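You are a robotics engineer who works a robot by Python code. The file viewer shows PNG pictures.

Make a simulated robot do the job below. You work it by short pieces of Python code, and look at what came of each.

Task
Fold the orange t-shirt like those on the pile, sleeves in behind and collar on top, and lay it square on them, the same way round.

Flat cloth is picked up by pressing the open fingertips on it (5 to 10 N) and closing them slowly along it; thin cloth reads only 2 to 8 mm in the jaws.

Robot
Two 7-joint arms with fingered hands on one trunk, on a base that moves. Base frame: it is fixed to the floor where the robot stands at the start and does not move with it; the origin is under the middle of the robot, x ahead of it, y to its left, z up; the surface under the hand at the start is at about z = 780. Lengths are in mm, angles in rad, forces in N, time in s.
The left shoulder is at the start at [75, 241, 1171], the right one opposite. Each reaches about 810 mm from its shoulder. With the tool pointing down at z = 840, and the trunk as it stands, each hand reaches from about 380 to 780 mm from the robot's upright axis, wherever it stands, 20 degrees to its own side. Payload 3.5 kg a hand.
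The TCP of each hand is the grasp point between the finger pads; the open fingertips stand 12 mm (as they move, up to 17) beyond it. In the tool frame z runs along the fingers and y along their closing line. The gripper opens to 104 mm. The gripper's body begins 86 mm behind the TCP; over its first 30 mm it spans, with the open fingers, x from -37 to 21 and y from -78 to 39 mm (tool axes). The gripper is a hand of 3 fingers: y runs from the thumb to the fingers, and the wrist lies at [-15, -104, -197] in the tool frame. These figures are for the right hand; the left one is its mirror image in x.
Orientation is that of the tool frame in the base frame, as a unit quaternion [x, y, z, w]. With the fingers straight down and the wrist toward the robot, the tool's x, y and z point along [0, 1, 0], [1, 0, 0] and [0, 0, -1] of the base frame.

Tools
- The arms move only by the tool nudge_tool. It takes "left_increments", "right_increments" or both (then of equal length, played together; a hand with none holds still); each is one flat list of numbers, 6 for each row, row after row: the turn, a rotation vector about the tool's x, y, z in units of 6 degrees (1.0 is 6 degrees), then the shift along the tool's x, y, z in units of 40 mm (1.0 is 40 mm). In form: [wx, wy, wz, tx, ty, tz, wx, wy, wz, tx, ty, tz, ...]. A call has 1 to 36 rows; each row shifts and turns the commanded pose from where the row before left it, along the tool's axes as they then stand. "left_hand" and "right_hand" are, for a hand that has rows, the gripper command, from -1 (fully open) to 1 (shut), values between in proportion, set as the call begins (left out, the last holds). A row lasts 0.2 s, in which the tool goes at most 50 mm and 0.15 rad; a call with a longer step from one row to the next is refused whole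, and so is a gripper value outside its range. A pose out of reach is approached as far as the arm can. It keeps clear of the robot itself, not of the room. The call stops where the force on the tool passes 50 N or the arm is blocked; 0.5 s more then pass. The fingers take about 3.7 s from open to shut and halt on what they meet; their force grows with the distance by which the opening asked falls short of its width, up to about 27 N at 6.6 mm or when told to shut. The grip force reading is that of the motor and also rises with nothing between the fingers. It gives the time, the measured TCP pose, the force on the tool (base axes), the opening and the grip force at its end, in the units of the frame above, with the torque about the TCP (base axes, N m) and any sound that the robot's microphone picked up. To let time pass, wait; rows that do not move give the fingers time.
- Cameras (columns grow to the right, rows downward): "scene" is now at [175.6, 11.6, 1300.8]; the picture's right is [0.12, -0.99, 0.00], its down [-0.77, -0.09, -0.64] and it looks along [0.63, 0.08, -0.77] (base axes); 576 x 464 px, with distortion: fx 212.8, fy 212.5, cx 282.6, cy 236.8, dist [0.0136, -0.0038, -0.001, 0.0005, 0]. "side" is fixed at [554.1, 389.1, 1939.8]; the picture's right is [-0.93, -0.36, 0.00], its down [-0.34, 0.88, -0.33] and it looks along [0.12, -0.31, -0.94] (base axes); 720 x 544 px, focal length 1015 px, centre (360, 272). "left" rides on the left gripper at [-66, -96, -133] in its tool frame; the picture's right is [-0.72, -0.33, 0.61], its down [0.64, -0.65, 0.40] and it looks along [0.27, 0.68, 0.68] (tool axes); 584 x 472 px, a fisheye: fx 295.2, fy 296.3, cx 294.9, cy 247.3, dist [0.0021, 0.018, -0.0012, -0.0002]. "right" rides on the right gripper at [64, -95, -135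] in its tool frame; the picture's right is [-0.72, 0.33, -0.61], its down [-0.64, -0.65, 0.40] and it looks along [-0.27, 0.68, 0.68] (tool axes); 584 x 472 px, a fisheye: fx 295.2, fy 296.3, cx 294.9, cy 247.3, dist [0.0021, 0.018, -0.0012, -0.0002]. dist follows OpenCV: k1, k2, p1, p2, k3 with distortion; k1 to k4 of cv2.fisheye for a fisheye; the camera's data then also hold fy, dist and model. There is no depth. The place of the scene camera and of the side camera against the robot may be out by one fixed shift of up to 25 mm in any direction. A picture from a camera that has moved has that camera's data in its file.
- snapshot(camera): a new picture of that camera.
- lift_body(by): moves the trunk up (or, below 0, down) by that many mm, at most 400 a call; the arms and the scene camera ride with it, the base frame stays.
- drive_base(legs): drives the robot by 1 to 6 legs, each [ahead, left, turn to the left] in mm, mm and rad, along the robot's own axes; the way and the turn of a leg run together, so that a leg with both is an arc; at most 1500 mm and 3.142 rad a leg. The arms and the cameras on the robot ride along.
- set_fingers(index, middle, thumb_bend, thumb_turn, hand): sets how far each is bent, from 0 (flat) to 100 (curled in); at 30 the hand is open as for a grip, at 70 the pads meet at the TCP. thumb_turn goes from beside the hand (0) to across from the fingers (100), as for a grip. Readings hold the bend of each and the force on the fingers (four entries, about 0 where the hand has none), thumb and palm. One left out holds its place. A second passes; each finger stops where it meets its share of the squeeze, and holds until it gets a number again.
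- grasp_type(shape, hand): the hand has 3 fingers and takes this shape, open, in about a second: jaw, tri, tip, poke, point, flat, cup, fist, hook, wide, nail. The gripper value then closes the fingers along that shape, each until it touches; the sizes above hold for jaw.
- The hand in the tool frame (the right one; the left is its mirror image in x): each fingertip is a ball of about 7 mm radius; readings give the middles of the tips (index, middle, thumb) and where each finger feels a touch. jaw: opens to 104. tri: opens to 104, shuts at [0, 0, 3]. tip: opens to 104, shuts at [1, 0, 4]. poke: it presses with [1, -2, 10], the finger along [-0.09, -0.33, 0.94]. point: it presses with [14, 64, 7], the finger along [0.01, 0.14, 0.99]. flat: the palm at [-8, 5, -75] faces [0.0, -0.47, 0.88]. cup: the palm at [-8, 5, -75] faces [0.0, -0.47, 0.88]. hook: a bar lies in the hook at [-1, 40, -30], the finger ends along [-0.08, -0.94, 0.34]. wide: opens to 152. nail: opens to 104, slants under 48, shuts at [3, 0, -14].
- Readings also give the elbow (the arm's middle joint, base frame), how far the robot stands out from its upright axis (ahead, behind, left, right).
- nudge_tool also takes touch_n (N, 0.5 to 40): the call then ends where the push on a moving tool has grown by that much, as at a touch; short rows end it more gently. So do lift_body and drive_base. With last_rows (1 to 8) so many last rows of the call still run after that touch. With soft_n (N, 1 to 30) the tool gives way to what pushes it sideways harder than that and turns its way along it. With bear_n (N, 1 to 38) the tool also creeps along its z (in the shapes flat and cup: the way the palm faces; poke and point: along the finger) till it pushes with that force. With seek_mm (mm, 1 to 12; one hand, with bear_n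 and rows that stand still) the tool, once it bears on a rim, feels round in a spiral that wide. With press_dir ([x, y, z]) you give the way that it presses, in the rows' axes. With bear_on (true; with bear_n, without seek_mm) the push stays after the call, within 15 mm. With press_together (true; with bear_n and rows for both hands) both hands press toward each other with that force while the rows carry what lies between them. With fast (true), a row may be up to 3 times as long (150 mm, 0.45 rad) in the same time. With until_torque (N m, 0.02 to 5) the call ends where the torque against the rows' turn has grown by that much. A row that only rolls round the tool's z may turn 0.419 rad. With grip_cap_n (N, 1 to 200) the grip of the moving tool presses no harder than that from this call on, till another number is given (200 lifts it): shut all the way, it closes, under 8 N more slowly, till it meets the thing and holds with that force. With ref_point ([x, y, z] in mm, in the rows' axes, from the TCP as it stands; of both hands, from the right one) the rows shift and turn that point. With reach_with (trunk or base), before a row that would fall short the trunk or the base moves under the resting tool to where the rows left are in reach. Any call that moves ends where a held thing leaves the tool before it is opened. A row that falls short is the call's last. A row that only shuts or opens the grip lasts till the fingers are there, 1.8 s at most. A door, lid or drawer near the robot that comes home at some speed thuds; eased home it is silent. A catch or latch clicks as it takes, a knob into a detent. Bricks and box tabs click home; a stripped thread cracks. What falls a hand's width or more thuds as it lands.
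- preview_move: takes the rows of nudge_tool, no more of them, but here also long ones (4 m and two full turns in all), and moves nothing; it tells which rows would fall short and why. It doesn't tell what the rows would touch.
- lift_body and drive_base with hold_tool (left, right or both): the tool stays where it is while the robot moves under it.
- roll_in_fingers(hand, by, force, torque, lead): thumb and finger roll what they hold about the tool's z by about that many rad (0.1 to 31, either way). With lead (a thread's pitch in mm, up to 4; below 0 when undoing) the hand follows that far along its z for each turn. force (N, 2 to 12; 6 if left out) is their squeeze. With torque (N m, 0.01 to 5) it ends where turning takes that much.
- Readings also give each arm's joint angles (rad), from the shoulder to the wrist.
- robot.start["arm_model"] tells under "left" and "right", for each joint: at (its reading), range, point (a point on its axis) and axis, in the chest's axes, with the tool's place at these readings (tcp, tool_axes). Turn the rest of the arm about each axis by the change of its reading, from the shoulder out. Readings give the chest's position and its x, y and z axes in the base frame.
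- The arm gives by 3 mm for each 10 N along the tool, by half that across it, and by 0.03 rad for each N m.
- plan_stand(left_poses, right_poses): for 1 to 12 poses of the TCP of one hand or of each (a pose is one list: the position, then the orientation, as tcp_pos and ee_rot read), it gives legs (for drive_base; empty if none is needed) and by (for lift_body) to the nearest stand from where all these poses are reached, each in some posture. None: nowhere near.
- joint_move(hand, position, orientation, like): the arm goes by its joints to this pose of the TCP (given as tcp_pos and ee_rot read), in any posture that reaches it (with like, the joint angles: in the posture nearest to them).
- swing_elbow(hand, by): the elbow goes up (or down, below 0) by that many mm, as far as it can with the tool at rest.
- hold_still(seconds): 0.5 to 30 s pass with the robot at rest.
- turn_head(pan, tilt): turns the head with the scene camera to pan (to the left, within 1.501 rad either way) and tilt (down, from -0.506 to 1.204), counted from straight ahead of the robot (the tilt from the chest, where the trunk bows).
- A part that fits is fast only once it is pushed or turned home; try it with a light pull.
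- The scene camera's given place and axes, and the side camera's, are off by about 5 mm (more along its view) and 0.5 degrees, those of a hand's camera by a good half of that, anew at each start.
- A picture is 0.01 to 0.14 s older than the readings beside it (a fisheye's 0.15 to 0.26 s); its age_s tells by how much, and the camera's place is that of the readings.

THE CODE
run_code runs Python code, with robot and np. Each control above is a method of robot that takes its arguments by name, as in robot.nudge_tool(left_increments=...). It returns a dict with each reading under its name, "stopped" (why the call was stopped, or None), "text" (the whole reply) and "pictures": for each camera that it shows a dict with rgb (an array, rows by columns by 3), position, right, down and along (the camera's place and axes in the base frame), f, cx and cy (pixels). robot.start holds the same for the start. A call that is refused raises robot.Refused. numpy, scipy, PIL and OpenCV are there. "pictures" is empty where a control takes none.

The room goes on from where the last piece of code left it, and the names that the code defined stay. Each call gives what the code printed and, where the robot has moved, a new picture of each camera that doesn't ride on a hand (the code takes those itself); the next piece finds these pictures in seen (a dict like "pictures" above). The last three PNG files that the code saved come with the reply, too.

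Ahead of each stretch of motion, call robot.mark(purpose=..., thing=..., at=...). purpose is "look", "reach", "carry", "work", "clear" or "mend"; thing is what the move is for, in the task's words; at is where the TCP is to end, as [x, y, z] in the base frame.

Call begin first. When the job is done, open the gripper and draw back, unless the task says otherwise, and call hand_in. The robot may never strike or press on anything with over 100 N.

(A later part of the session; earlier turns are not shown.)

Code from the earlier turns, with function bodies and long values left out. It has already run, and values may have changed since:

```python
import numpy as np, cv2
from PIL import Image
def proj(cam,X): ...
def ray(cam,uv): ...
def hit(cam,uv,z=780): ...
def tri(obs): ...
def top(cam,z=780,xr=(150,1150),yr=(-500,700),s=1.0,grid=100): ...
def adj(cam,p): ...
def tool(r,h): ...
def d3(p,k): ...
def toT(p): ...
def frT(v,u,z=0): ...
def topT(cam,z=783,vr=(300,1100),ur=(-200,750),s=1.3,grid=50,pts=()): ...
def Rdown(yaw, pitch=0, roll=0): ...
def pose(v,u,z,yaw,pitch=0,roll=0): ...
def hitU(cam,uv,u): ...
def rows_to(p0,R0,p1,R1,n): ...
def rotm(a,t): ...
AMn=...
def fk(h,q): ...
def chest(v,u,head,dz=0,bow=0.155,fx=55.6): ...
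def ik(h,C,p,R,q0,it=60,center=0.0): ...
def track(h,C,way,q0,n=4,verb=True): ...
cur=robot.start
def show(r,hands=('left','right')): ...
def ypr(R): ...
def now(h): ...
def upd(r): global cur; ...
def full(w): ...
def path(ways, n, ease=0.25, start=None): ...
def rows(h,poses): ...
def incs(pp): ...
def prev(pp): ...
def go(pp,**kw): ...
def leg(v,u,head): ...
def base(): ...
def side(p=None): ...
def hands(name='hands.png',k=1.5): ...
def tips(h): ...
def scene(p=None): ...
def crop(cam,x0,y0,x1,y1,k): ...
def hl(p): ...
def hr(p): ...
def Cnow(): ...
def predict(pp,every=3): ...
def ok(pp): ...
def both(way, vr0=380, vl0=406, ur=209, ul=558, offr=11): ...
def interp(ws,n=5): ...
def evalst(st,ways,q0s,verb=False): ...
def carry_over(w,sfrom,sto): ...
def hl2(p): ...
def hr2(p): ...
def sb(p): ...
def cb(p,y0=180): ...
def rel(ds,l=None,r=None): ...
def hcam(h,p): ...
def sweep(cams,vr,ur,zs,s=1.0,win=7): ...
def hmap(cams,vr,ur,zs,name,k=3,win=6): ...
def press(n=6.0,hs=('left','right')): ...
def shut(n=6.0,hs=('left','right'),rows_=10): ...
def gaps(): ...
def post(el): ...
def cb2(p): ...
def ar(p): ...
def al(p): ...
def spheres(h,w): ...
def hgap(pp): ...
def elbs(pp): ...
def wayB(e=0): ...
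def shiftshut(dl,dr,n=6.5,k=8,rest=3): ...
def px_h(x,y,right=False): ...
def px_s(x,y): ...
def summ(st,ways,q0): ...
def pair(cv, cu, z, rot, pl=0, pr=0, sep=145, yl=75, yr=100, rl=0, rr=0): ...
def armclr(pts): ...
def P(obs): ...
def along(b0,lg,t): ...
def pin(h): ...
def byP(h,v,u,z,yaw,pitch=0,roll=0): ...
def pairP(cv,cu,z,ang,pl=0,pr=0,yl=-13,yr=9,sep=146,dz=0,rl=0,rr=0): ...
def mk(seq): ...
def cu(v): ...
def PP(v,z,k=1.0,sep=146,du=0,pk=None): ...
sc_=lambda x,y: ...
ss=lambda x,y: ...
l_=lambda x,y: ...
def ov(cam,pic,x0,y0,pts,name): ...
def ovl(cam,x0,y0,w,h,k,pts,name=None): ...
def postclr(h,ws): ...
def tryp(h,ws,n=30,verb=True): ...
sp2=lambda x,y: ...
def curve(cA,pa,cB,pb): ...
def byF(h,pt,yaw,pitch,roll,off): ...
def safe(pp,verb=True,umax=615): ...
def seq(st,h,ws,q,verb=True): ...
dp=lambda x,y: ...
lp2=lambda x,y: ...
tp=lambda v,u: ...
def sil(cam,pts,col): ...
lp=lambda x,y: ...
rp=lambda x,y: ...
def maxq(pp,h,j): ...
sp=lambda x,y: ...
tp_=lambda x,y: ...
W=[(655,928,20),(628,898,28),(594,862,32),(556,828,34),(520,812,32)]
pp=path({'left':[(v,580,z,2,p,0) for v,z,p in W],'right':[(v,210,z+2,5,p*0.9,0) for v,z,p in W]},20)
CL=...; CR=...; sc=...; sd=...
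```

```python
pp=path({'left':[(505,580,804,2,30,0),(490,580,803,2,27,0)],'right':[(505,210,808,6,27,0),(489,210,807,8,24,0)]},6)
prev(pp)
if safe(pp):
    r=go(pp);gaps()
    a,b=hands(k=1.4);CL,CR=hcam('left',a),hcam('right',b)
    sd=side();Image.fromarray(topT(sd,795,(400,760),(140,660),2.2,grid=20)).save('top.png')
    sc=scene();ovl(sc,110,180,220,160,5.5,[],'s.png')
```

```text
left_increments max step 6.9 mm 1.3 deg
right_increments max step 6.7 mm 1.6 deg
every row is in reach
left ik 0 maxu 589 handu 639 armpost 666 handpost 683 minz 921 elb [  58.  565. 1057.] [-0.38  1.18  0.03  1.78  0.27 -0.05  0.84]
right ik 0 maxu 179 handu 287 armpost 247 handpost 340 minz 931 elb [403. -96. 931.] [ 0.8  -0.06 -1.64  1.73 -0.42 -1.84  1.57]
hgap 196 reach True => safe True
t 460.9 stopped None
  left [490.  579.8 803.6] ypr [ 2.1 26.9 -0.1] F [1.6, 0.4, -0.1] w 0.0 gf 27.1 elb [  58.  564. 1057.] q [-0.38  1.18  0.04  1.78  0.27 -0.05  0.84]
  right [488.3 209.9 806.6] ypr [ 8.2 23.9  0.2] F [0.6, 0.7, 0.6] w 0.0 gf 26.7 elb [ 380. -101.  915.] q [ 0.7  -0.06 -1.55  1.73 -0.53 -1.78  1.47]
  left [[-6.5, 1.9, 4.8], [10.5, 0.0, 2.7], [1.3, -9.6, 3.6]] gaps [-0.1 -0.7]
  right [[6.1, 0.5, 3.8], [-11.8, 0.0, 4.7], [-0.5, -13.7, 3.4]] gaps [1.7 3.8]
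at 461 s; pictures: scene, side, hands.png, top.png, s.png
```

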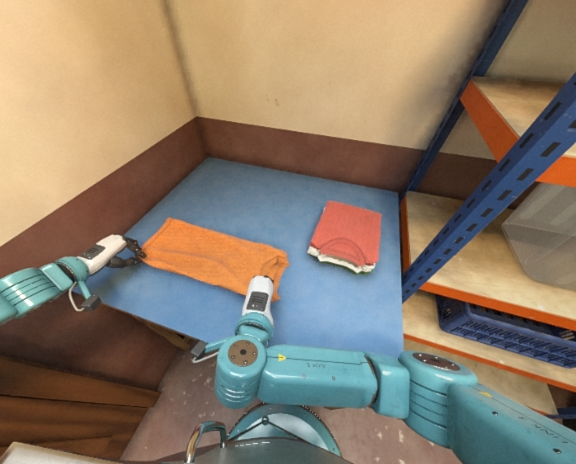

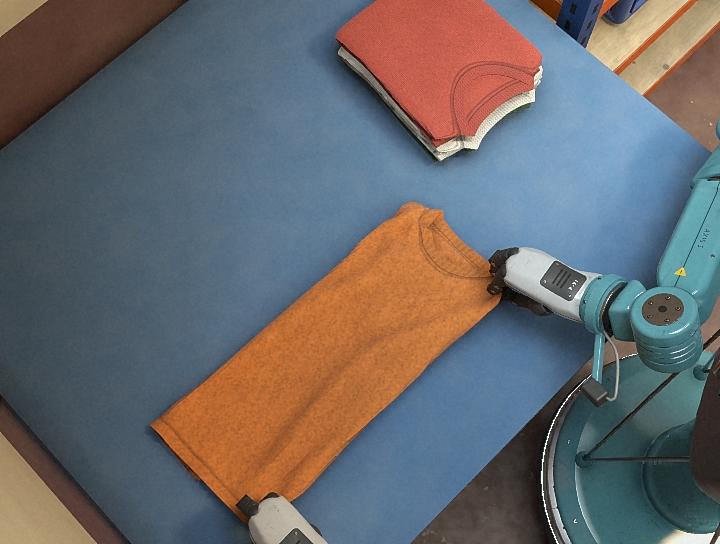

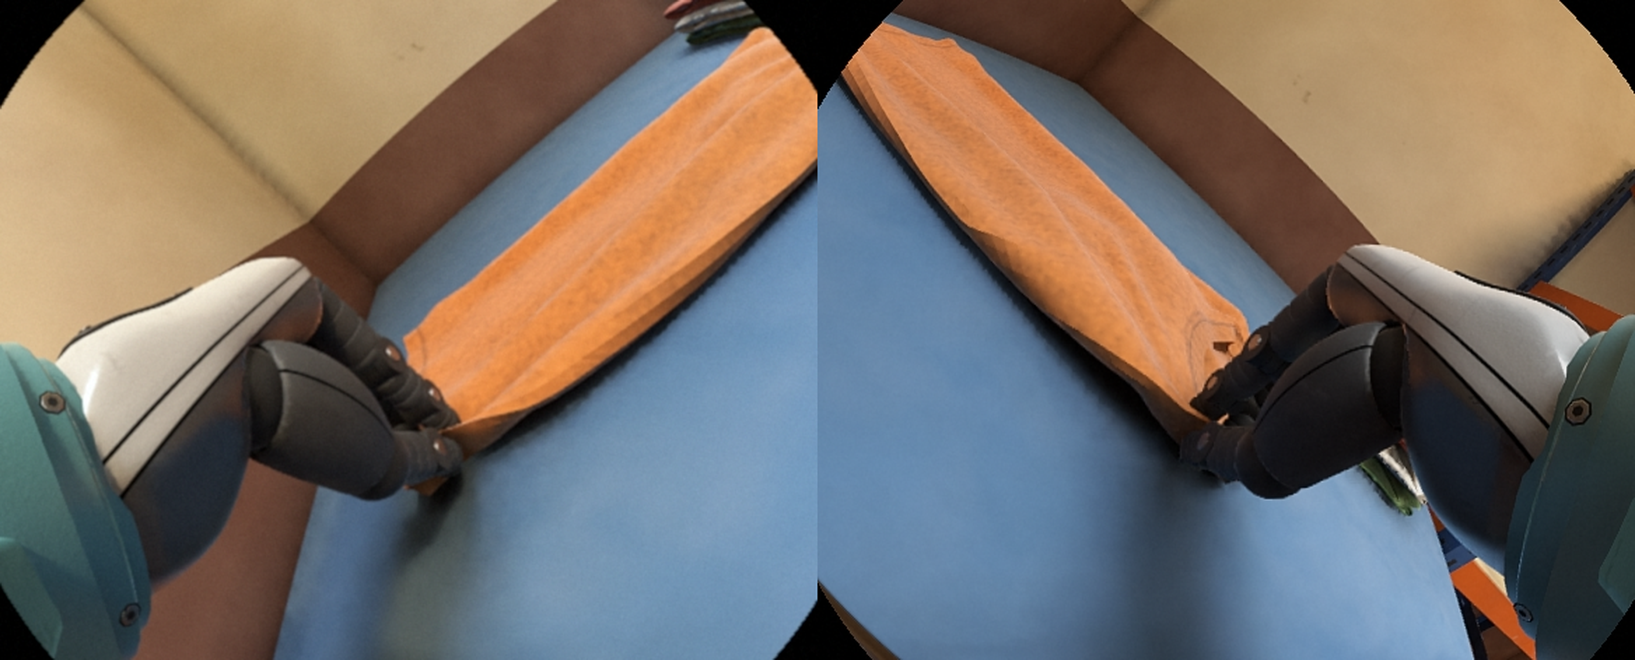

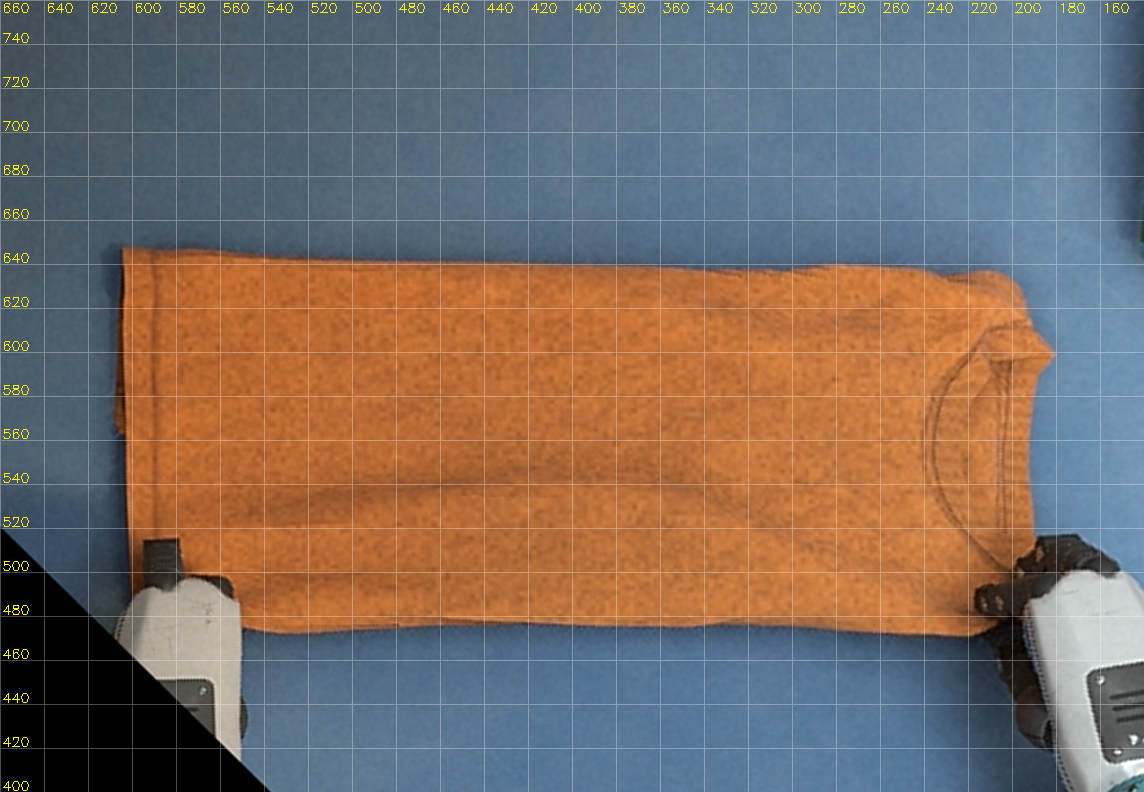

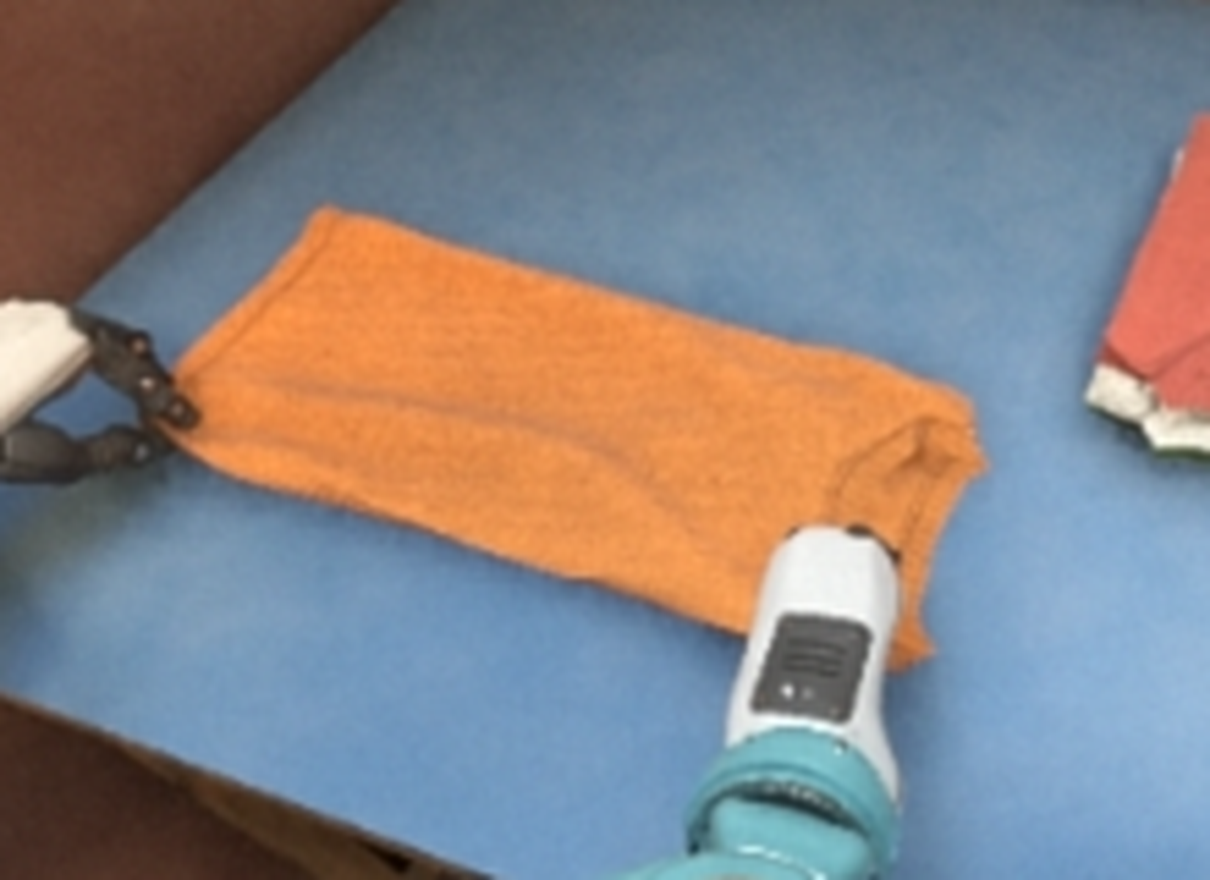

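```python
import inspect
show(cur);gaps();print(base())
a,b=hands()
s=side();Image.fromarray(topT(s,790,(350,950),(-150,720),1.3)).save('side.png')
```

```text
t 460.9 stopped None
  left [490.  579.8 803.6] ypr [ 2.1 26.9 -0.1] F [1.6, 0.4, -0.1] w 0.0 gf 27.1 elb [  58.  564. 1057.] q [-0.38  1.18  0.04  1.78  0.27 -0.05  0.84]
  right [488.3 209.9 806.6] ypr [ 8.2 23.9  0.2] F [0.6, 0.7, 0.6] w 0.0 gf 26.7 elb [ 380. -101.  915.] q [ 0.7  -0.06 -1.55  1.73 -0.53 -1.78  1.47]
  left [[-6.5, 1.9, 4.8], [10.5, 0.0, 2.7], [1.3, -9.6, 3.6]] gaps [-0.1 -0.7]
  right [[6.1, 0.5, 3.8], [-11.8, 0.0, 4.7], [-0.5, -13.7, 3.4]] gaps [1.7 3.8]
[114.5  46.4  11. ]
at 461 s; pictures: hands.png, side.png
```

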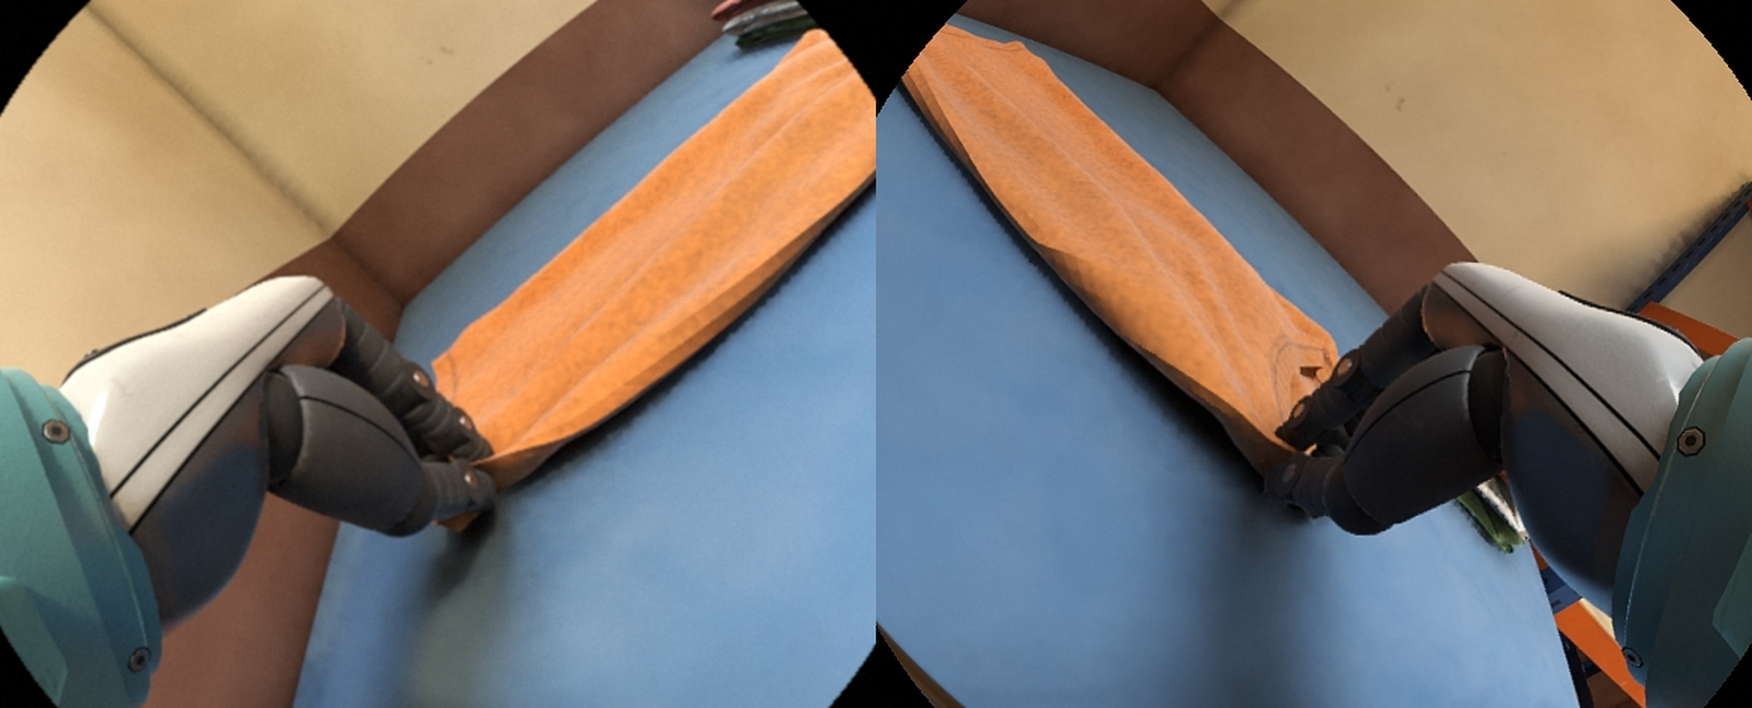

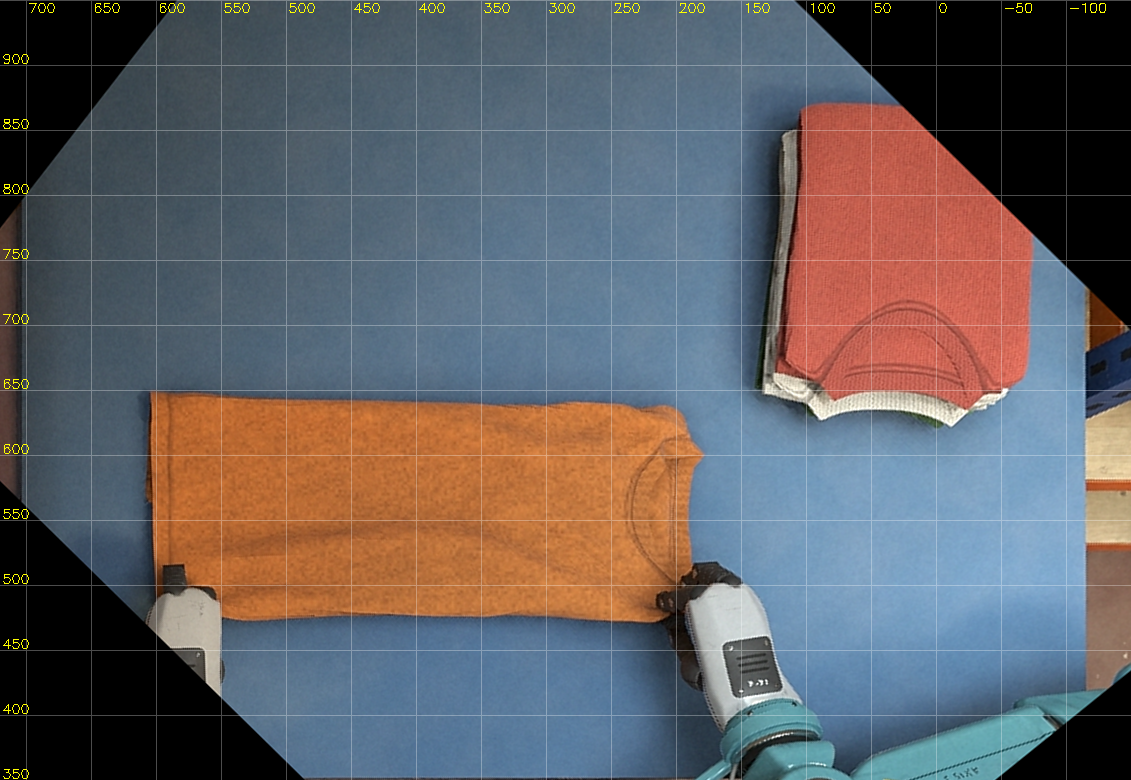

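```python
ways={'left':[(489,580,812,2,22,0),(487,572,850,8,14,0),(490,500,885,30,4,0),(492,430,885,52,0,0)],
      'right':[(487,210,814,8,20,0),(490,213,850,18,12,0),(545,250,890,42,4,0),(610,300,895,62,0,0)]}
pp=path(ways,26);safe(pp);predict(pp,4)
q0={h:cur[h+'_joint angles'] for h in ('left','right')}
```

```text
left ik 0 maxu 600 handu 639 armpost 545 handpost 450 minz 936 elb [ 291.  554. 1237.] [-0.97  2.24  0.69  2.29  0.84 -1.36  2.27]
right ik 0 maxu 201 handu 350 armpost 186 handpost 288 minz 915 elb [ 478.  -56. 1035.] [ 1.2  -0.16 -1.06  1.19  0.7  -1.21  0.21]
hgap 24 reach True => safe True
l [489. 580. 814.   2.  21.   0.] e0 elb [  74.  581. 1094.] u range 311 600 q4,6,7 [ 1.82 -0.13  0.9 ]
l [487. 572. 849.   8.  14.   0.] e0 elb [  84.  592. 1133.] u range 293 598 q4,6,7 [ 1.98 -0.4   0.93]
l [488. 545. 873.  17.   9.   0.] e0 elb [ 108.  597. 1154.] u range 245 599 q4,6,7 [ 2.14 -0.73  1.18]
l [490. 503. 885.  29.   4.   0.] e0 elb [ 173.  597. 1205.] u range 180 600 q4,6,7 [ 2.26 -0.99  1.65]
l [491. 466. 885.  41.   2.   0.] e0 elb [ 237.  580. 1229.] u range 127 594 q4,6,7 [ 2.3  -1.2   1.99]
l [492. 436. 885.  50.   0.   0.] e0 elb [ 282.  559. 1236.] u range 92 581 q4,6,7 [ 2.3  -1.34  2.22]
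l [492. 430. 885.  52.  -0.   0.] e0 elb [ 291.  554. 1237.] u range 86 578 q4,6,7 [ 2.29 -1.36  2.27]
r [487. 210. 815.   8.  19.   0.] e0 elb [382. -98. 917.] u range -99 123 q4,6,7 [ 1.77 -1.81  1.41]
r [490. 213. 849.  18.  12.   0.] e0 elb [ 405. -106.  930.] u range -106 116 q4,6,7 [ 1.91 -1.79  1.22]
r [509. 226. 874.  29.   8.   0.] e0 elb [ 430. -108.  949.] u range -114 118 q4,6,7 [ 1.9  -1.69  1.02]
r [542. 248. 889.  41.   4.   0.] e0 elb [ 455. -101.  975.] u range -116 126 q4,6,7 [ 1.76 -1.53  0.79]
r [575. 273. 894.  52.   2.   0.] e0 elb [ 471.  -86. 1003.] u range -104 127 q4,6,7 [ 1.52 -1.36  0.53]
r [604. 295. 895.  60.   0.   0.] e0 elb [ 478.  -62. 1029.] u range -79 119 q4,6,7 [ 1.26 -1.24  0.27]
r [610. 300. 895.  62.  -0.   0.] e0 elb [ 478.  -56. 1035.] u range -72 117 q4,6,7 [ 1.19 -1.21  0.21]
at 461 s; pictures: scene, side
```

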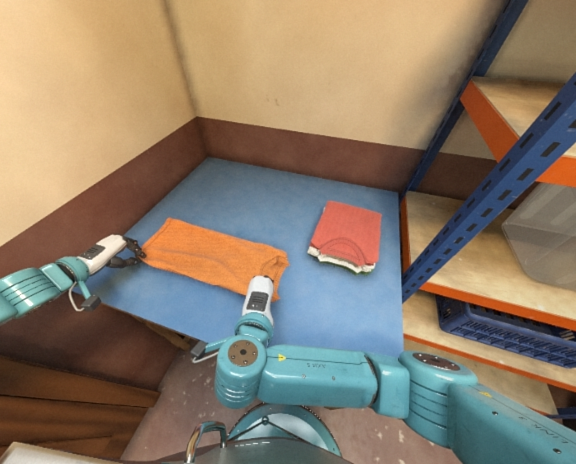

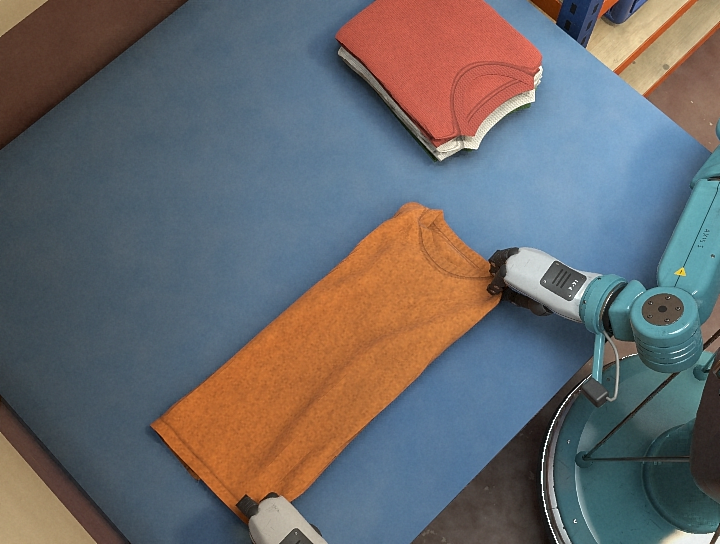

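```python
def chain(ways,st1,ways2,n=24):
    pp=path(ways,n);b0=tuple(base());lg=leg(*st1)
    for h in ('left','right'):
        q=np.array(cur[h+'_joint angles']);C=Cnow();w_=0
        for a in pp[h]:
            q,e,er,pts=ik(h,C,frT(*a[:3]),Rdown(*a[3:]),q);w_=max(w_,e+100*er)
        print(h,'after 1: e%.0f'%w_,q.round(2),toT(pts[3]).round(0))
        for t in np.linspace(0.1,1,10):
            st=along(b0,lg,t);q,e,er,pts=ik(h,chest(*st),frT(*a[:3]),Rdown(*a[3:]),q,it=100)
            if round(t*10)%3==1: print('   turn',np.round(st),'e%.0f'%(e+100*er),q.round(2),toT(pts[3]).round(0))
        seq(st1,h,[a]+ways2[h],q)
ways={'left':[(489,580,812,2,22,0),(487,572,850,8,14,0),(490,510,880,22,6,0),(492,450,880,35,0,0)],
      'right':[(487,210,814,8,20,0),(490,213,850,18,12,0),(545,250,890,42,4,0),(610,300,895,62,0,0)]}
ways2={'left':[(495,405,850,70,0,0),(495,398,796,76,0,0)],'right':[(620,390,850,92,0,0),(620,398,796,98,0,0)]}
chain(ways,(117,47,35),ways2)
```

```text
left after 1: e0 [-0.89  2.07  0.56  2.3   0.67 -1.14  1.93] [ 241.  578. 1229.]
   turn [115.  46.  13.] e0 [-0.93  2.16  0.6   2.26  0.69 -1.11  1.95] [ 242.  573. 1235.]
   turn [116.  47.  21.] e0 [-1.    2.37  0.7   2.15  0.75 -1.05  1.94] [ 236.  560. 1243.]
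   turn [116.  47.  28.] e0 [-1.08  2.54  0.81  2.02  0.81 -1.01  1.88] [ 221.  549. 1238.]
   turn [117.  47.  35.] e38 [-1.12  2.54  0.93  1.99  0.84 -0.94  1.73] [ 162.  559. 1230.]
   l [492. 450. 880.  35.  -0.   0.] e38 elb [ 162.  559. 1230.] post 630 [-1.12  2.54  0.93  1.99  0.84 -0.94  1.73]
   l [495. 405. 850.  70.   0.   0.] e117 elb [ 162.  558. 1231.] post 614 [-1.12  2.54  0.96  2.1   0.96 -1.22  2.25]
   l [495. 398. 796.  76.   0.   0.] e152 elb [ 161.  559. 1228.] post 629 [-1.12  2.54  0.85  2.1   0.94 -1.14  2.38]
   l [495. 398. 796.  76.   0.   0.] e152 elb [ 161.  559. 1228.] post 629 [-1.12  2.54  0.85  2.1   0.94 -1.14  2.38]
   worst 152 maxu 559 post 614
right after 1: e0 [ 1.2  -0.16 -1.06  1.19  0.7  -1.21  0.21] [ 478.  -56. 1035.]
   turn [115.  46.  13.] e0 [ 1.18 -0.09 -1.05  1.26  0.69 -1.24  0.25] [ 487.  -58. 1030.]
   turn [116.  47.  21.] e0 [ 1.14  0.08 -1.01  1.45  0.67 -1.3   0.34] [ 514.  -62. 1015.]
   turn [116.  47.  28.] e0 [ 1.08  0.26 -0.95  1.63  0.65 -1.36  0.42] [ 539.  -63. 1005.]
   turn [117.  47.  35.] e0 [ 1.01  0.43 -0.89  1.79  0.65 -1.4   0.49] [562. -63. 999.]
   r [610. 300. 895.  62.   0.   0.] e0 elb [562. -63. 999.] post 114 [ 1.01  0.43 -0.89  1.79  0.65 -1.4   0.49]
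   r [620. 390. 850.  92.   0.   0.] e0 elb [ 550.   21. 1026.] post 186 [ 1.17  0.17 -0.96  1.11  1.05 -1.09 -0.31]
   r [620. 398. 796.  98.   0.   0.] e0 elb [ 532.   44. 1020.] post 215 [ 1.15  0.08 -0.96  0.85  1.14 -0.99 -0.61]
   r [620. 398. 796.  98.   0.   0.] e0 elb [ 532.   44. 1020.] post 215 [ 1.15  0.08 -0.96  0.85  1.14 -0.99 -0.61]
   worst 0 maxu 44 post 114
at 461 s; pictures: none, as the robot has not moved
```

```python
print(AMn['left']['rng'].round(2).tolist())
rng_=np.random.default_rng(0)
def sols(h,st,w,n=60):
    C=chest(*st);m=AMn[h]['rng'];out=[]
    for k in range(n):
        q0=rng_.uniform(m[:,0],m[:,1]);q,e,er,pts=ik(h,C,frT(*w[:3]),Rdown(*w[3:]),q0,it=150)
        if e+100*er<1.5: out.append((q,toT(pts[3]),min((q-m[:,0]).min(),(m[:,1]-q).min())))
    out.sort(key=lambda o:o[1][2])
    for q,e,mg in out: print('   ',q.round(2),e.round(0),'marg %.2f'%mg)
    return out
for st in [(117,47,35)]:
    print(st);sols('left',st,(495,398,796,76,0,0),80)
print('now');sols('left',tuple(base()),now('left'),40)
```

```text
[[-1.15, 2.97], [-0.4, 2.57], [-2.57, 2.57], [0.03, 2.51], [-2.86, 2.86], [-2.01, 2.01], [-3.0, 3.0]]
(117, 47, 35)
code8:28: RuntimeWarning: divide by zero encountered in scalar divide
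  dq*=min(1,.3/np.abs(dq).max());q=np.clip(q+dq,lo,hi)
    [ 0.47 -0.29 -0.47  1.57 -0.71 -1.7   1.04] [190. 272. 908.] marg 0.12
    [ 0.57 -0.14 -0.64  1.57 -0.51 -1.8   1.2 ] [189. 319. 909.] marg 0.20
    [ 0.45 -0.33 -0.43  1.57  2.38  1.66 -2.14] [191. 260. 909.] marg 0.07
    [ 0.45 -0.33 -0.42  1.57 -0.76 -1.66  1.  ] [191. 259. 909.] marg 0.07
    [ 0.44 -0.35 -0.41  1.57 -0.78 -1.65  0.99] [192. 254. 910.] marg 0.05
    [ 0.44 -0.36 -0.4   1.57 -0.8  -1.64  0.98] [192. 251. 911.] marg 0.04
    [ 0.44 -0.37 -0.39  1.57 -0.8  -1.63  0.97] [192. 249. 911.] marg 0.04
    [ 0.43 -0.37 -0.39  1.57 -0.81 -1.63  0.97] [192. 248. 912.] marg 0.03
    [ 0.43 -0.37 -0.38  1.57 -0.81 -1.63  0.97] [193. 248. 912.] marg 0.03
    [ 0.43 -0.37 -0.38  1.57 -0.81 -1.63  0.97] [193. 248. 912.] marg 0.03
    [ 0.43 -0.37 -0.38  1.57 -0.81 -1.63  0.97] [193. 248. 912.] marg 0.03
    [ 0.43 -0.37 -0.38  1.57 -0.81 -1.63  0.97] [193. 248. 912.] marg 0.03
    [ 0.43 -0.37 -0.38  1.57 -0.81 -1.63  0.97] [193. 248. 912.] marg 0.03
    [ 0.43 -0.37 -0.38  1.57 -0.81 -1.63  0.97] [193. 248. 912.] marg 0.03
    [ 0.43 -0.37 -0.38  1.57  2.33  1.63 -2.17] [193. 248. 912.] marg 0.03
    [ 0.43 -0.37 -0.38  1.57  2.33  1.63 -2.17] [193. 248. 912.] marg 0.03
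    [ 0.61 -0.09 -0.7   1.57  2.72  1.84 -1.88] [190. 337. 912.] marg 0.15
    [ 0.67 -0.02 -0.8   1.57  2.83  1.87 -1.78] [192. 360. 919.] marg 0.03
    [ 0.76  0.06 -0.93  1.57 -0.14 -1.9   1.5 ] [197. 390. 933.] marg 0.11
    [ 1.07  0.2  -1.34  1.57 -2.83  1.87 -1.27] [221. 453. 993.] marg 0.04
    [ 1.09  0.21 -1.37  1.57 -2.8   1.86 -1.25] [223. 456. 997.] marg 0.06
    [ 1.11  0.21 -1.39  1.57 -2.77  1.85 -1.23] [ 225.  459. 1002.] marg 0.09
    [ 1.17  0.22 -1.47  1.57 -2.7   1.83 -1.17] [ 230.  465. 1015.] marg 0.16
    [ 1.47  0.19 -1.85  1.57  0.79 -1.64  2.24] [ 261.  478. 1088.] marg 0.36
    [ 1.57  0.16 -1.98  1.57 -2.25  1.56 -0.83] [ 272.  475. 1113.] marg 0.45
    [ 1.57  0.15 -1.98  1.57 -2.24  1.56 -0.83] [ 272.  474. 1114.] marg 0.45
    [ 1.57  0.16 -1.98  1.57  0.9  -1.56  2.32] [ 272.  474. 1114.] marg 0.45
    [ 1.58  0.15 -1.99  1.57 -2.24  1.56 -0.82] [ 273.  474. 1115.] marg 0.45
    [ 1.58  0.15 -1.99  1.57 -2.24  1.55 -0.82] [ 273.  474. 1116.] marg 0.45
    [ 1.61  0.14 -2.04  1.57 -2.2   1.52 -0.8 ] [ 277.  472. 1124.] marg 0.49
    [ 1.68  0.1  -2.12  1.57  1.01 -1.46  2.39] [ 284.  465. 1141.] marg 0.44
    [ 1.69  0.09 -2.14  1.57  1.02 -1.44  2.4 ] [ 286.  464. 1145.] marg 0.42
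    [ 1.83 -0.01 -2.33  1.57 -1.96  1.28 -0.66] [ 302.  440. 1181.] marg 0.24
    [ 1.88 -0.07 -2.41  1.57  1.25 -1.2   2.51] [ 309.  426. 1196.] marg 0.15
    [ 1.94 -0.15 -2.51  1.57 -1.81  1.1  -0.59] [ 316.  406. 1212.] marg 0.05
    [ 1.96 -0.16 -2.53  1.57 -1.79  1.07 -0.59] [ 318.  401. 1215.] marg 0.03
now
    [ 0.32  0.01  0.96  1.78  0.86 -1.35 -1.1 ] [201. 335. 876.] marg 0.41
    [ 0.35 -0.01  1.    1.78  0.84 -1.39 -1.13] [212. 331. 878.] marg 0.39
    [ 0.08  0.22  0.71  1.78  1.04 -1.08 -0.9 ] [128. 380. 880.] marg 0.62
    [ 0.43 -0.06  1.09  1.77 -2.37  1.46  1.94] [236. 322. 884.] marg 0.34
    [-0.36  1.13  0.06  1.78 -2.24  0.09 -2.97] [  53.  558. 1046.] marg 0.03
    [-0.36  1.13  0.06  1.78 -2.24  0.09 -2.97] [  53.  558. 1046.] marg 0.03
    [-0.36  1.13  0.06  1.78 -2.24  0.09 -2.97] [  53.  558. 1046.] marg 0.03
    [-0.36  1.13  0.06  1.78 -2.24  0.09 -2.97] [  53.  558. 1046.] marg 0.03
    [-0.36  1.13  0.06  1.78 -2.27  0.08 -2.94] [  54.  559. 1047.] marg 0.06
    [-0.37  1.18  0.02  1.78 -2.83  0.05 -2.34] [  58.  565. 1057.] marg 0.03
    [-0.37  1.19  0.01  1.77  0.06 -0.05  1.07] [  59.  566. 1060.] marg 0.74
    [-0.37  1.21 -0.01  1.78  2.83  0.05 -1.69] [  61.  569. 1064.] marg 0.03
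    [-0.37  1.21 -0.01  1.78  2.79  0.06 -1.65] [  61.  569. 1065.] marg 0.07
    [-0.37  1.22 -0.02  1.78  2.65  0.06 -1.51] [  62.  570. 1067.] marg 0.21
    [-0.36  1.26 -0.06  1.78 -0.87 -0.08  2.05] [  67.  574. 1075.] marg 0.74
    [-0.3   1.37 -0.22  1.77  1.9   0.19 -0.63] [  83.  585. 1100.] marg 0.74
    [ 0.11  1.49 -0.74  1.77  1.85  0.32 -0.48] [ 105.  594. 1125.] marg 0.74
    [ 0.26  1.5  -0.9   1.78  1.85  0.34 -0.46] [ 107.  595. 1128.] marg 0.74
    [ 0.31  1.5  -0.96  1.78 -1.29 -0.34  2.68] [ 108.  595. 1129.] marg 0.32
    [ 0.91  1.51 -1.59  1.78 -1.29 -0.39  2.72] [ 116.  597. 1137.] marg 0.29
    [ 1.78  1.47 -2.53  1.78  1.86  0.46 -0.37] [ 132.  599. 1150.] marg 0.04
    [ 1.79  1.47 -2.53  1.78  1.86  0.46 -0.37] [ 132.  599. 1150.] marg 0.03
    [ 1.79  1.47 -2.54  1.78  1.86  0.46 -0.37] [ 132.  599. 1150.] marg 0.03
    [ 1.79  1.47 -2.54  1.78 -1.28 -0.46  2.77] [ 132.  599. 1150.] marg 0.03
    [ 1.79  1.47 -2.54  1.78 -1.28 -0.46  2.77] [ 132.  599. 1150.] marg 0.03
    [ 1.77  0.31  2.52  1.78 -0.65 -1.57 -2.7 ] [ 400.  457. 1161.] marg 0.05
    [1.79 0.33 2.53 1.77 2.48 1.56 0.43] [ 397.  461. 1164.] marg 0.04
at 461 s; pictures: none, as the robot has not moved
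```

```python
ways={'left':[(489,580,812,2,22,0),(486,576,845,5,15,0),(488,555,872,10,8,0),(492,520,880,16,3,0)],
      'right':[(487,210,814,8,20,0),(488,212,848,16,13,0),(545,250,888,42,4,0),(610,300,892,62,0,0)]}
p1=path({h:[w[0]] for h,w in ways.items()},6,ease=0)
p2=path({h:w[1:] for h,w in ways.items()},20,start={h:full(w[0]) for h,w in ways.items()})
pp={h:np.vstack([p1[h],p2[h]]) for h in ways}
if safe(pp):
    robot.mark(purpose='clear',thing='orange t-shirt',at=[float(x) for x in frT(492,520,880)])
    go(pp,left_hand=0.04,right_hand=0.04)
    a,b=hands()
    s=side();Image.fromarray(topT(s,790,(350,950),(-150,720),1.3)).save('side.png')
```

```text
left ik 0 maxu 600 handu 639 armpost 666 handpost 588 minz 936 elb [ 136.  600. 1175.] [-0.82  1.66  0.58  2.15  0.71 -0.79  1.16]
right ik 0 maxu 201 handu 350 armpost 186 handpost 288 minz 915 elb [ 478.  -56. 1034.] [ 1.19 -0.15 -1.06  1.19  0.7  -1.21  0.21]
hgap 163 reach True => safe True
t 466.8 stopped None
  left [492.  520.2 879.6] ypr [15.8  3.1 -0.1] F [0.1, 0.6, -0.8] w 50.0 gf 0.0 elb [ 136.  600. 1175.] q [-0.8   1.66  0.56  2.15  0.7  -0.78  1.16]
  right [609.8 299.7 892. ] ypr [62.1 -0.3  0. ] F [-0.6, 0.0, 0.5] w 50.0 gf 0.1 elb [ 502.  -69. 1074.] q [ 1.38 -0.09 -1.34  1.19  0.93 -1.06  0.36]
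at 467 s; pictures: scene, side, hands.png, side.png
```

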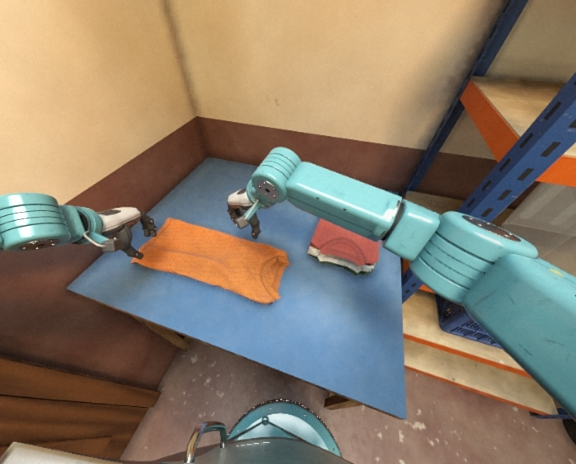

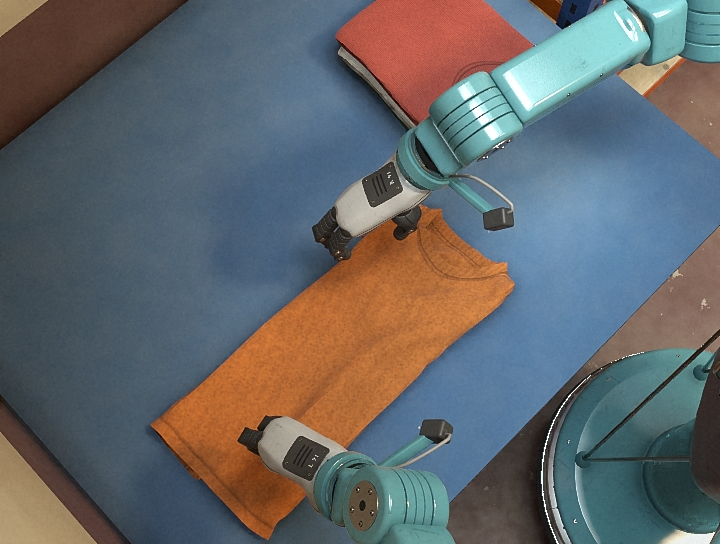

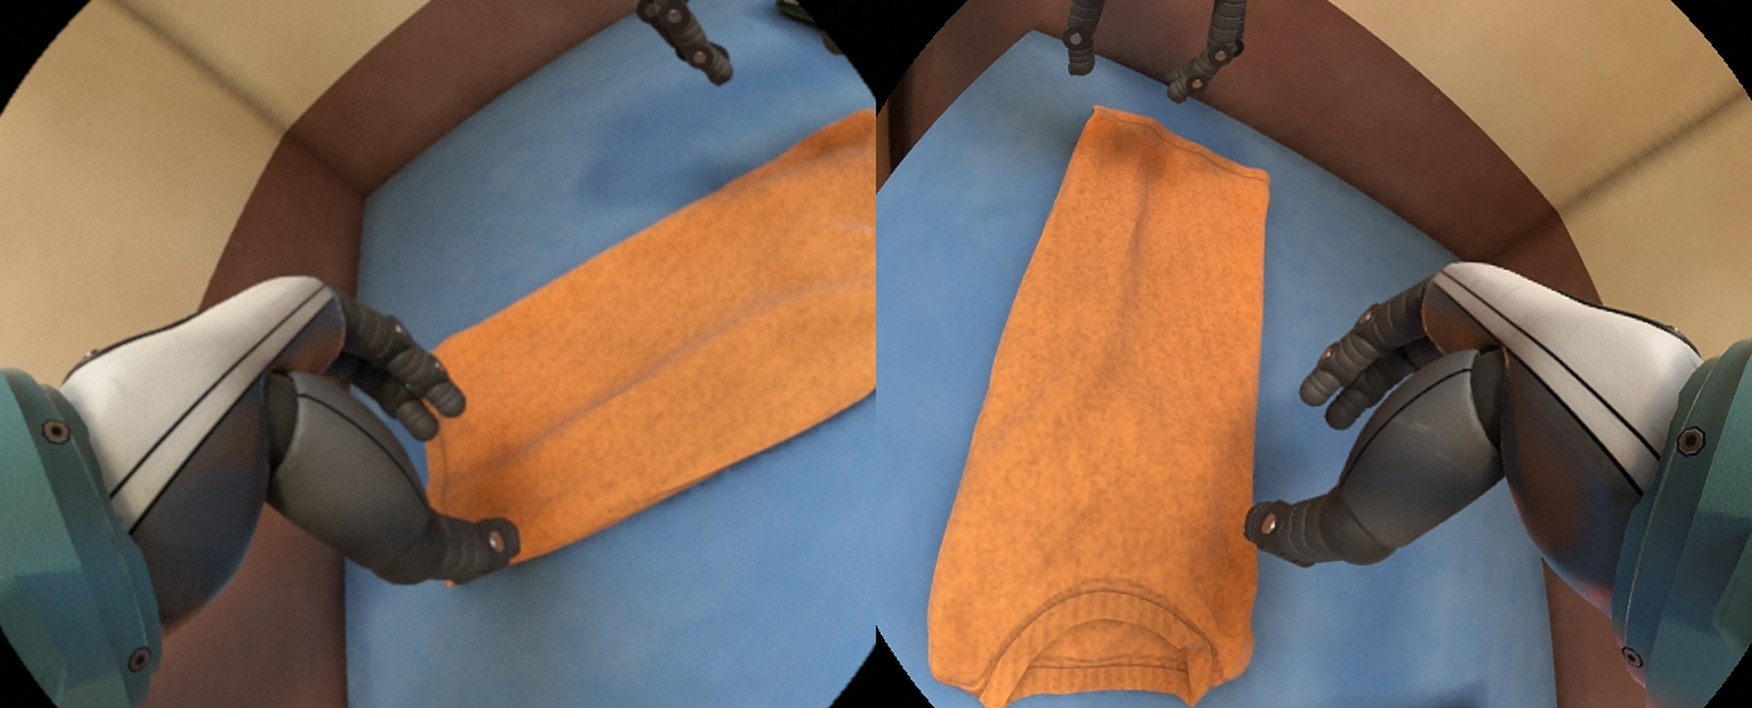

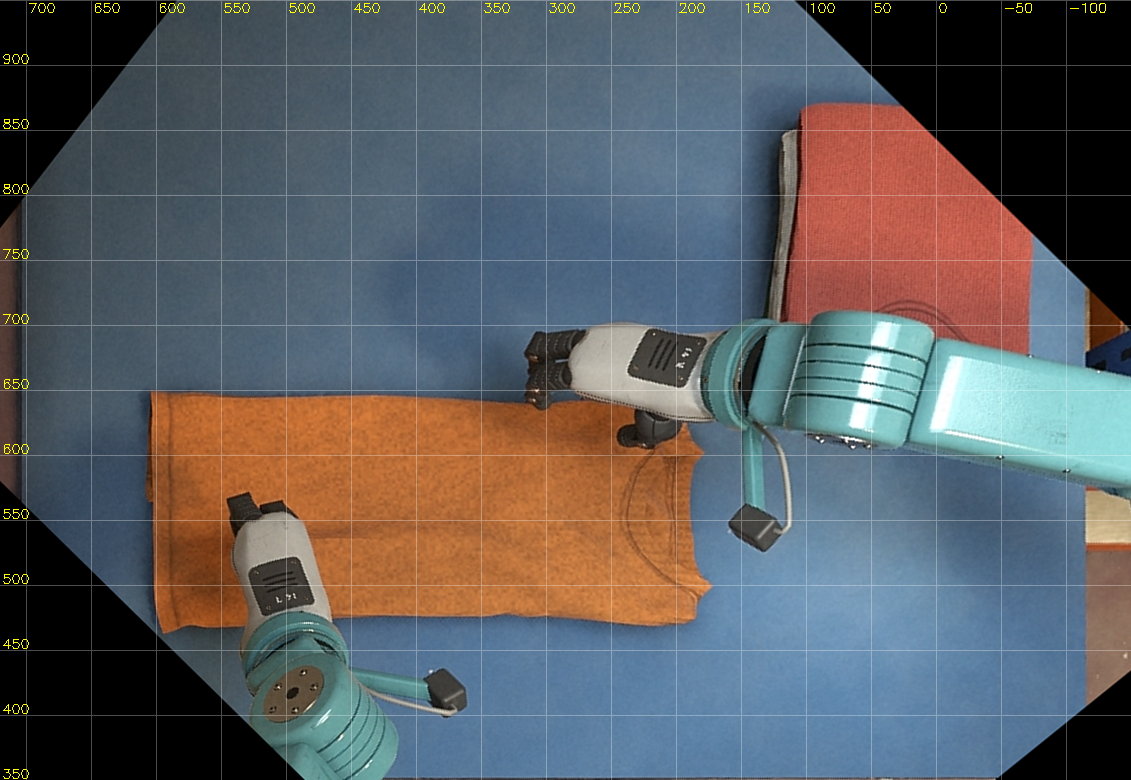

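```python
b0=tuple(base());st1=(117,47,35);lg=leg(*st1);print(lg)
Q={}
for h in ('left','right'):
    q=np.array(cur[h+'_joint angles']);a=now(h)
    for t in np.linspace(0.1,1,10):
        st=along(b0,lg,t);q,e,er,pts=ik(h,chest(*st),frT(*a[:3]),Rdown(*a[3:]),q,it=100)
        if round(t*10)%3==1: print(h,'turn',np.round(st),'e%.0f'%(e+100*er),q.round(2),toT(pts[3]).round(0),'post %.0f'%armclr(pts))
    Q[h]=q
def jpath(h,C,qa,qb,n=10):
    cp,cR=C
    for t in np.linspace(0,1,n+1):
        q=qa+(qb-qa)*t;tt,Rr,pts,axs=fk(h,q);P_=pts@cR.T+cp
        print('  t%.1f tcp'%t,toT(cR@tt+cp).round(0),'ypr',np.round(ypr(cR@Rr)),'elb',toT(P_[3]).round(0),'wr',toT(P_[5]).round(0))
C=chest(*st1);w=(495,400,870,70,0,0)
qb,e,er,pts=ik('left',C,frT(*w[:3]),Rdown(*w[3:]),[0.57,-0.14,-0.64,1.57,-0.51,-1.8,1.2],it=150);print(qb.round(2),e,er)
jpath('left',C,Q['left'],qb)
```

```text
[2.66276152164569, -0.449029842577657, 0.4186889218206647]
left turn [115.  46.  13.] e0 [-0.84  1.8   0.56  2.12  0.69 -0.73  1.25] [ 146.  600. 1196.] post 676
left turn [115.  47.  21.] e0 [-0.97  2.08  0.64  2.02  0.7  -0.65  1.38] [ 158.  592. 1221.] post 695
left turn [116.  47.  28.] e0 [-1.05  2.31  0.72  1.9   0.76 -0.59  1.4 ] [ 159.  579. 1229.] post 695
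left turn [117.  47.  35.] e0 [-1.09  2.53  0.77  1.77  0.85 -0.52  1.36] [ 156.  561. 1233.] post 695
right turn [115.  46.  13.] e0 [ 1.37 -0.02 -1.34  1.25  0.92 -1.08  0.4 ] [ 513.  -71. 1072.] post 152
right turn [115.  47.  21.] e0 [ 1.35  0.18 -1.32  1.45  0.87 -1.13  0.52] [ 545.  -76. 1066.] post 122
right turn [116.  47.  28.] e0 [ 1.32  0.37 -1.29  1.62  0.83 -1.17  0.63] [ 573.  -78. 1062.] post 97
right turn [117.  47.  35.] e0 [ 1.28  0.56 -1.26  1.78  0.81 -1.2   0.72] [ 598.  -77. 1062.] post 79
[ 0.66 -0.14 -0.62  1.74 -0.46 -1.96  1.01] 0.17819474007372926 0.000353576259355806
  t0.0 tcp [492. 520. 880.] ypr [16.  3. -0.] elb [ 156.  561. 1233.] wr [ 377.  504. 1071.]
  t0.1 tcp [411. 688. 927.] ypr [31. 10. 13.] elb [  70.  579. 1248.] wr [ 308.  594. 1102.]
  t0.2 tcp [294. 797. 955.] ypr [46. 15. 20.] elb [ -14.  578. 1236.] wr [ 226.  652. 1111.]
  t0.3 tcp [175. 845. 943.] ypr [60. 18. 22.] elb [ -82.  563. 1196.] wr [ 151.  678. 1090.]
  t0.4 tcp [ 91. 841. 892.] ypr [73. 17. 22.] elb [-123.  539. 1133.] wr [ 103.  677. 1043.]
  t0.5 tcp [ 62. 802. 820.] ypr [82. 12. 20.] elb [-131.  510. 1059.] wr [ 97. 653. 983.]
  t0.6 tcp [ 95. 741. 752.] ypr [87.  7. 18.] elb [-104.  480.  987.] wr [136. 612. 931.]
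  t0.7 tcp [180. 667. 712.] ypr [87.  1. 15.] elb [-45. 448. 929.] wr [212. 557. 905.]
  t0.8 tcp [293. 585. 718.] ypr [84. -3. 11.] elb [ 36. 415. 896.] wr [305. 488. 919.]
  t0.9 tcp [406. 496. 773.] ypr [77. -3.  6.] elb [125. 378. 894.] wr [391. 404. 976.]
  t1.0 tcp [495. 400. 870.] ypr [70. -0. -0.] elb [207. 334. 922.] wr [ 445.  307. 1067.]
at 467 s; pictures: none, as the robot has not moved
```

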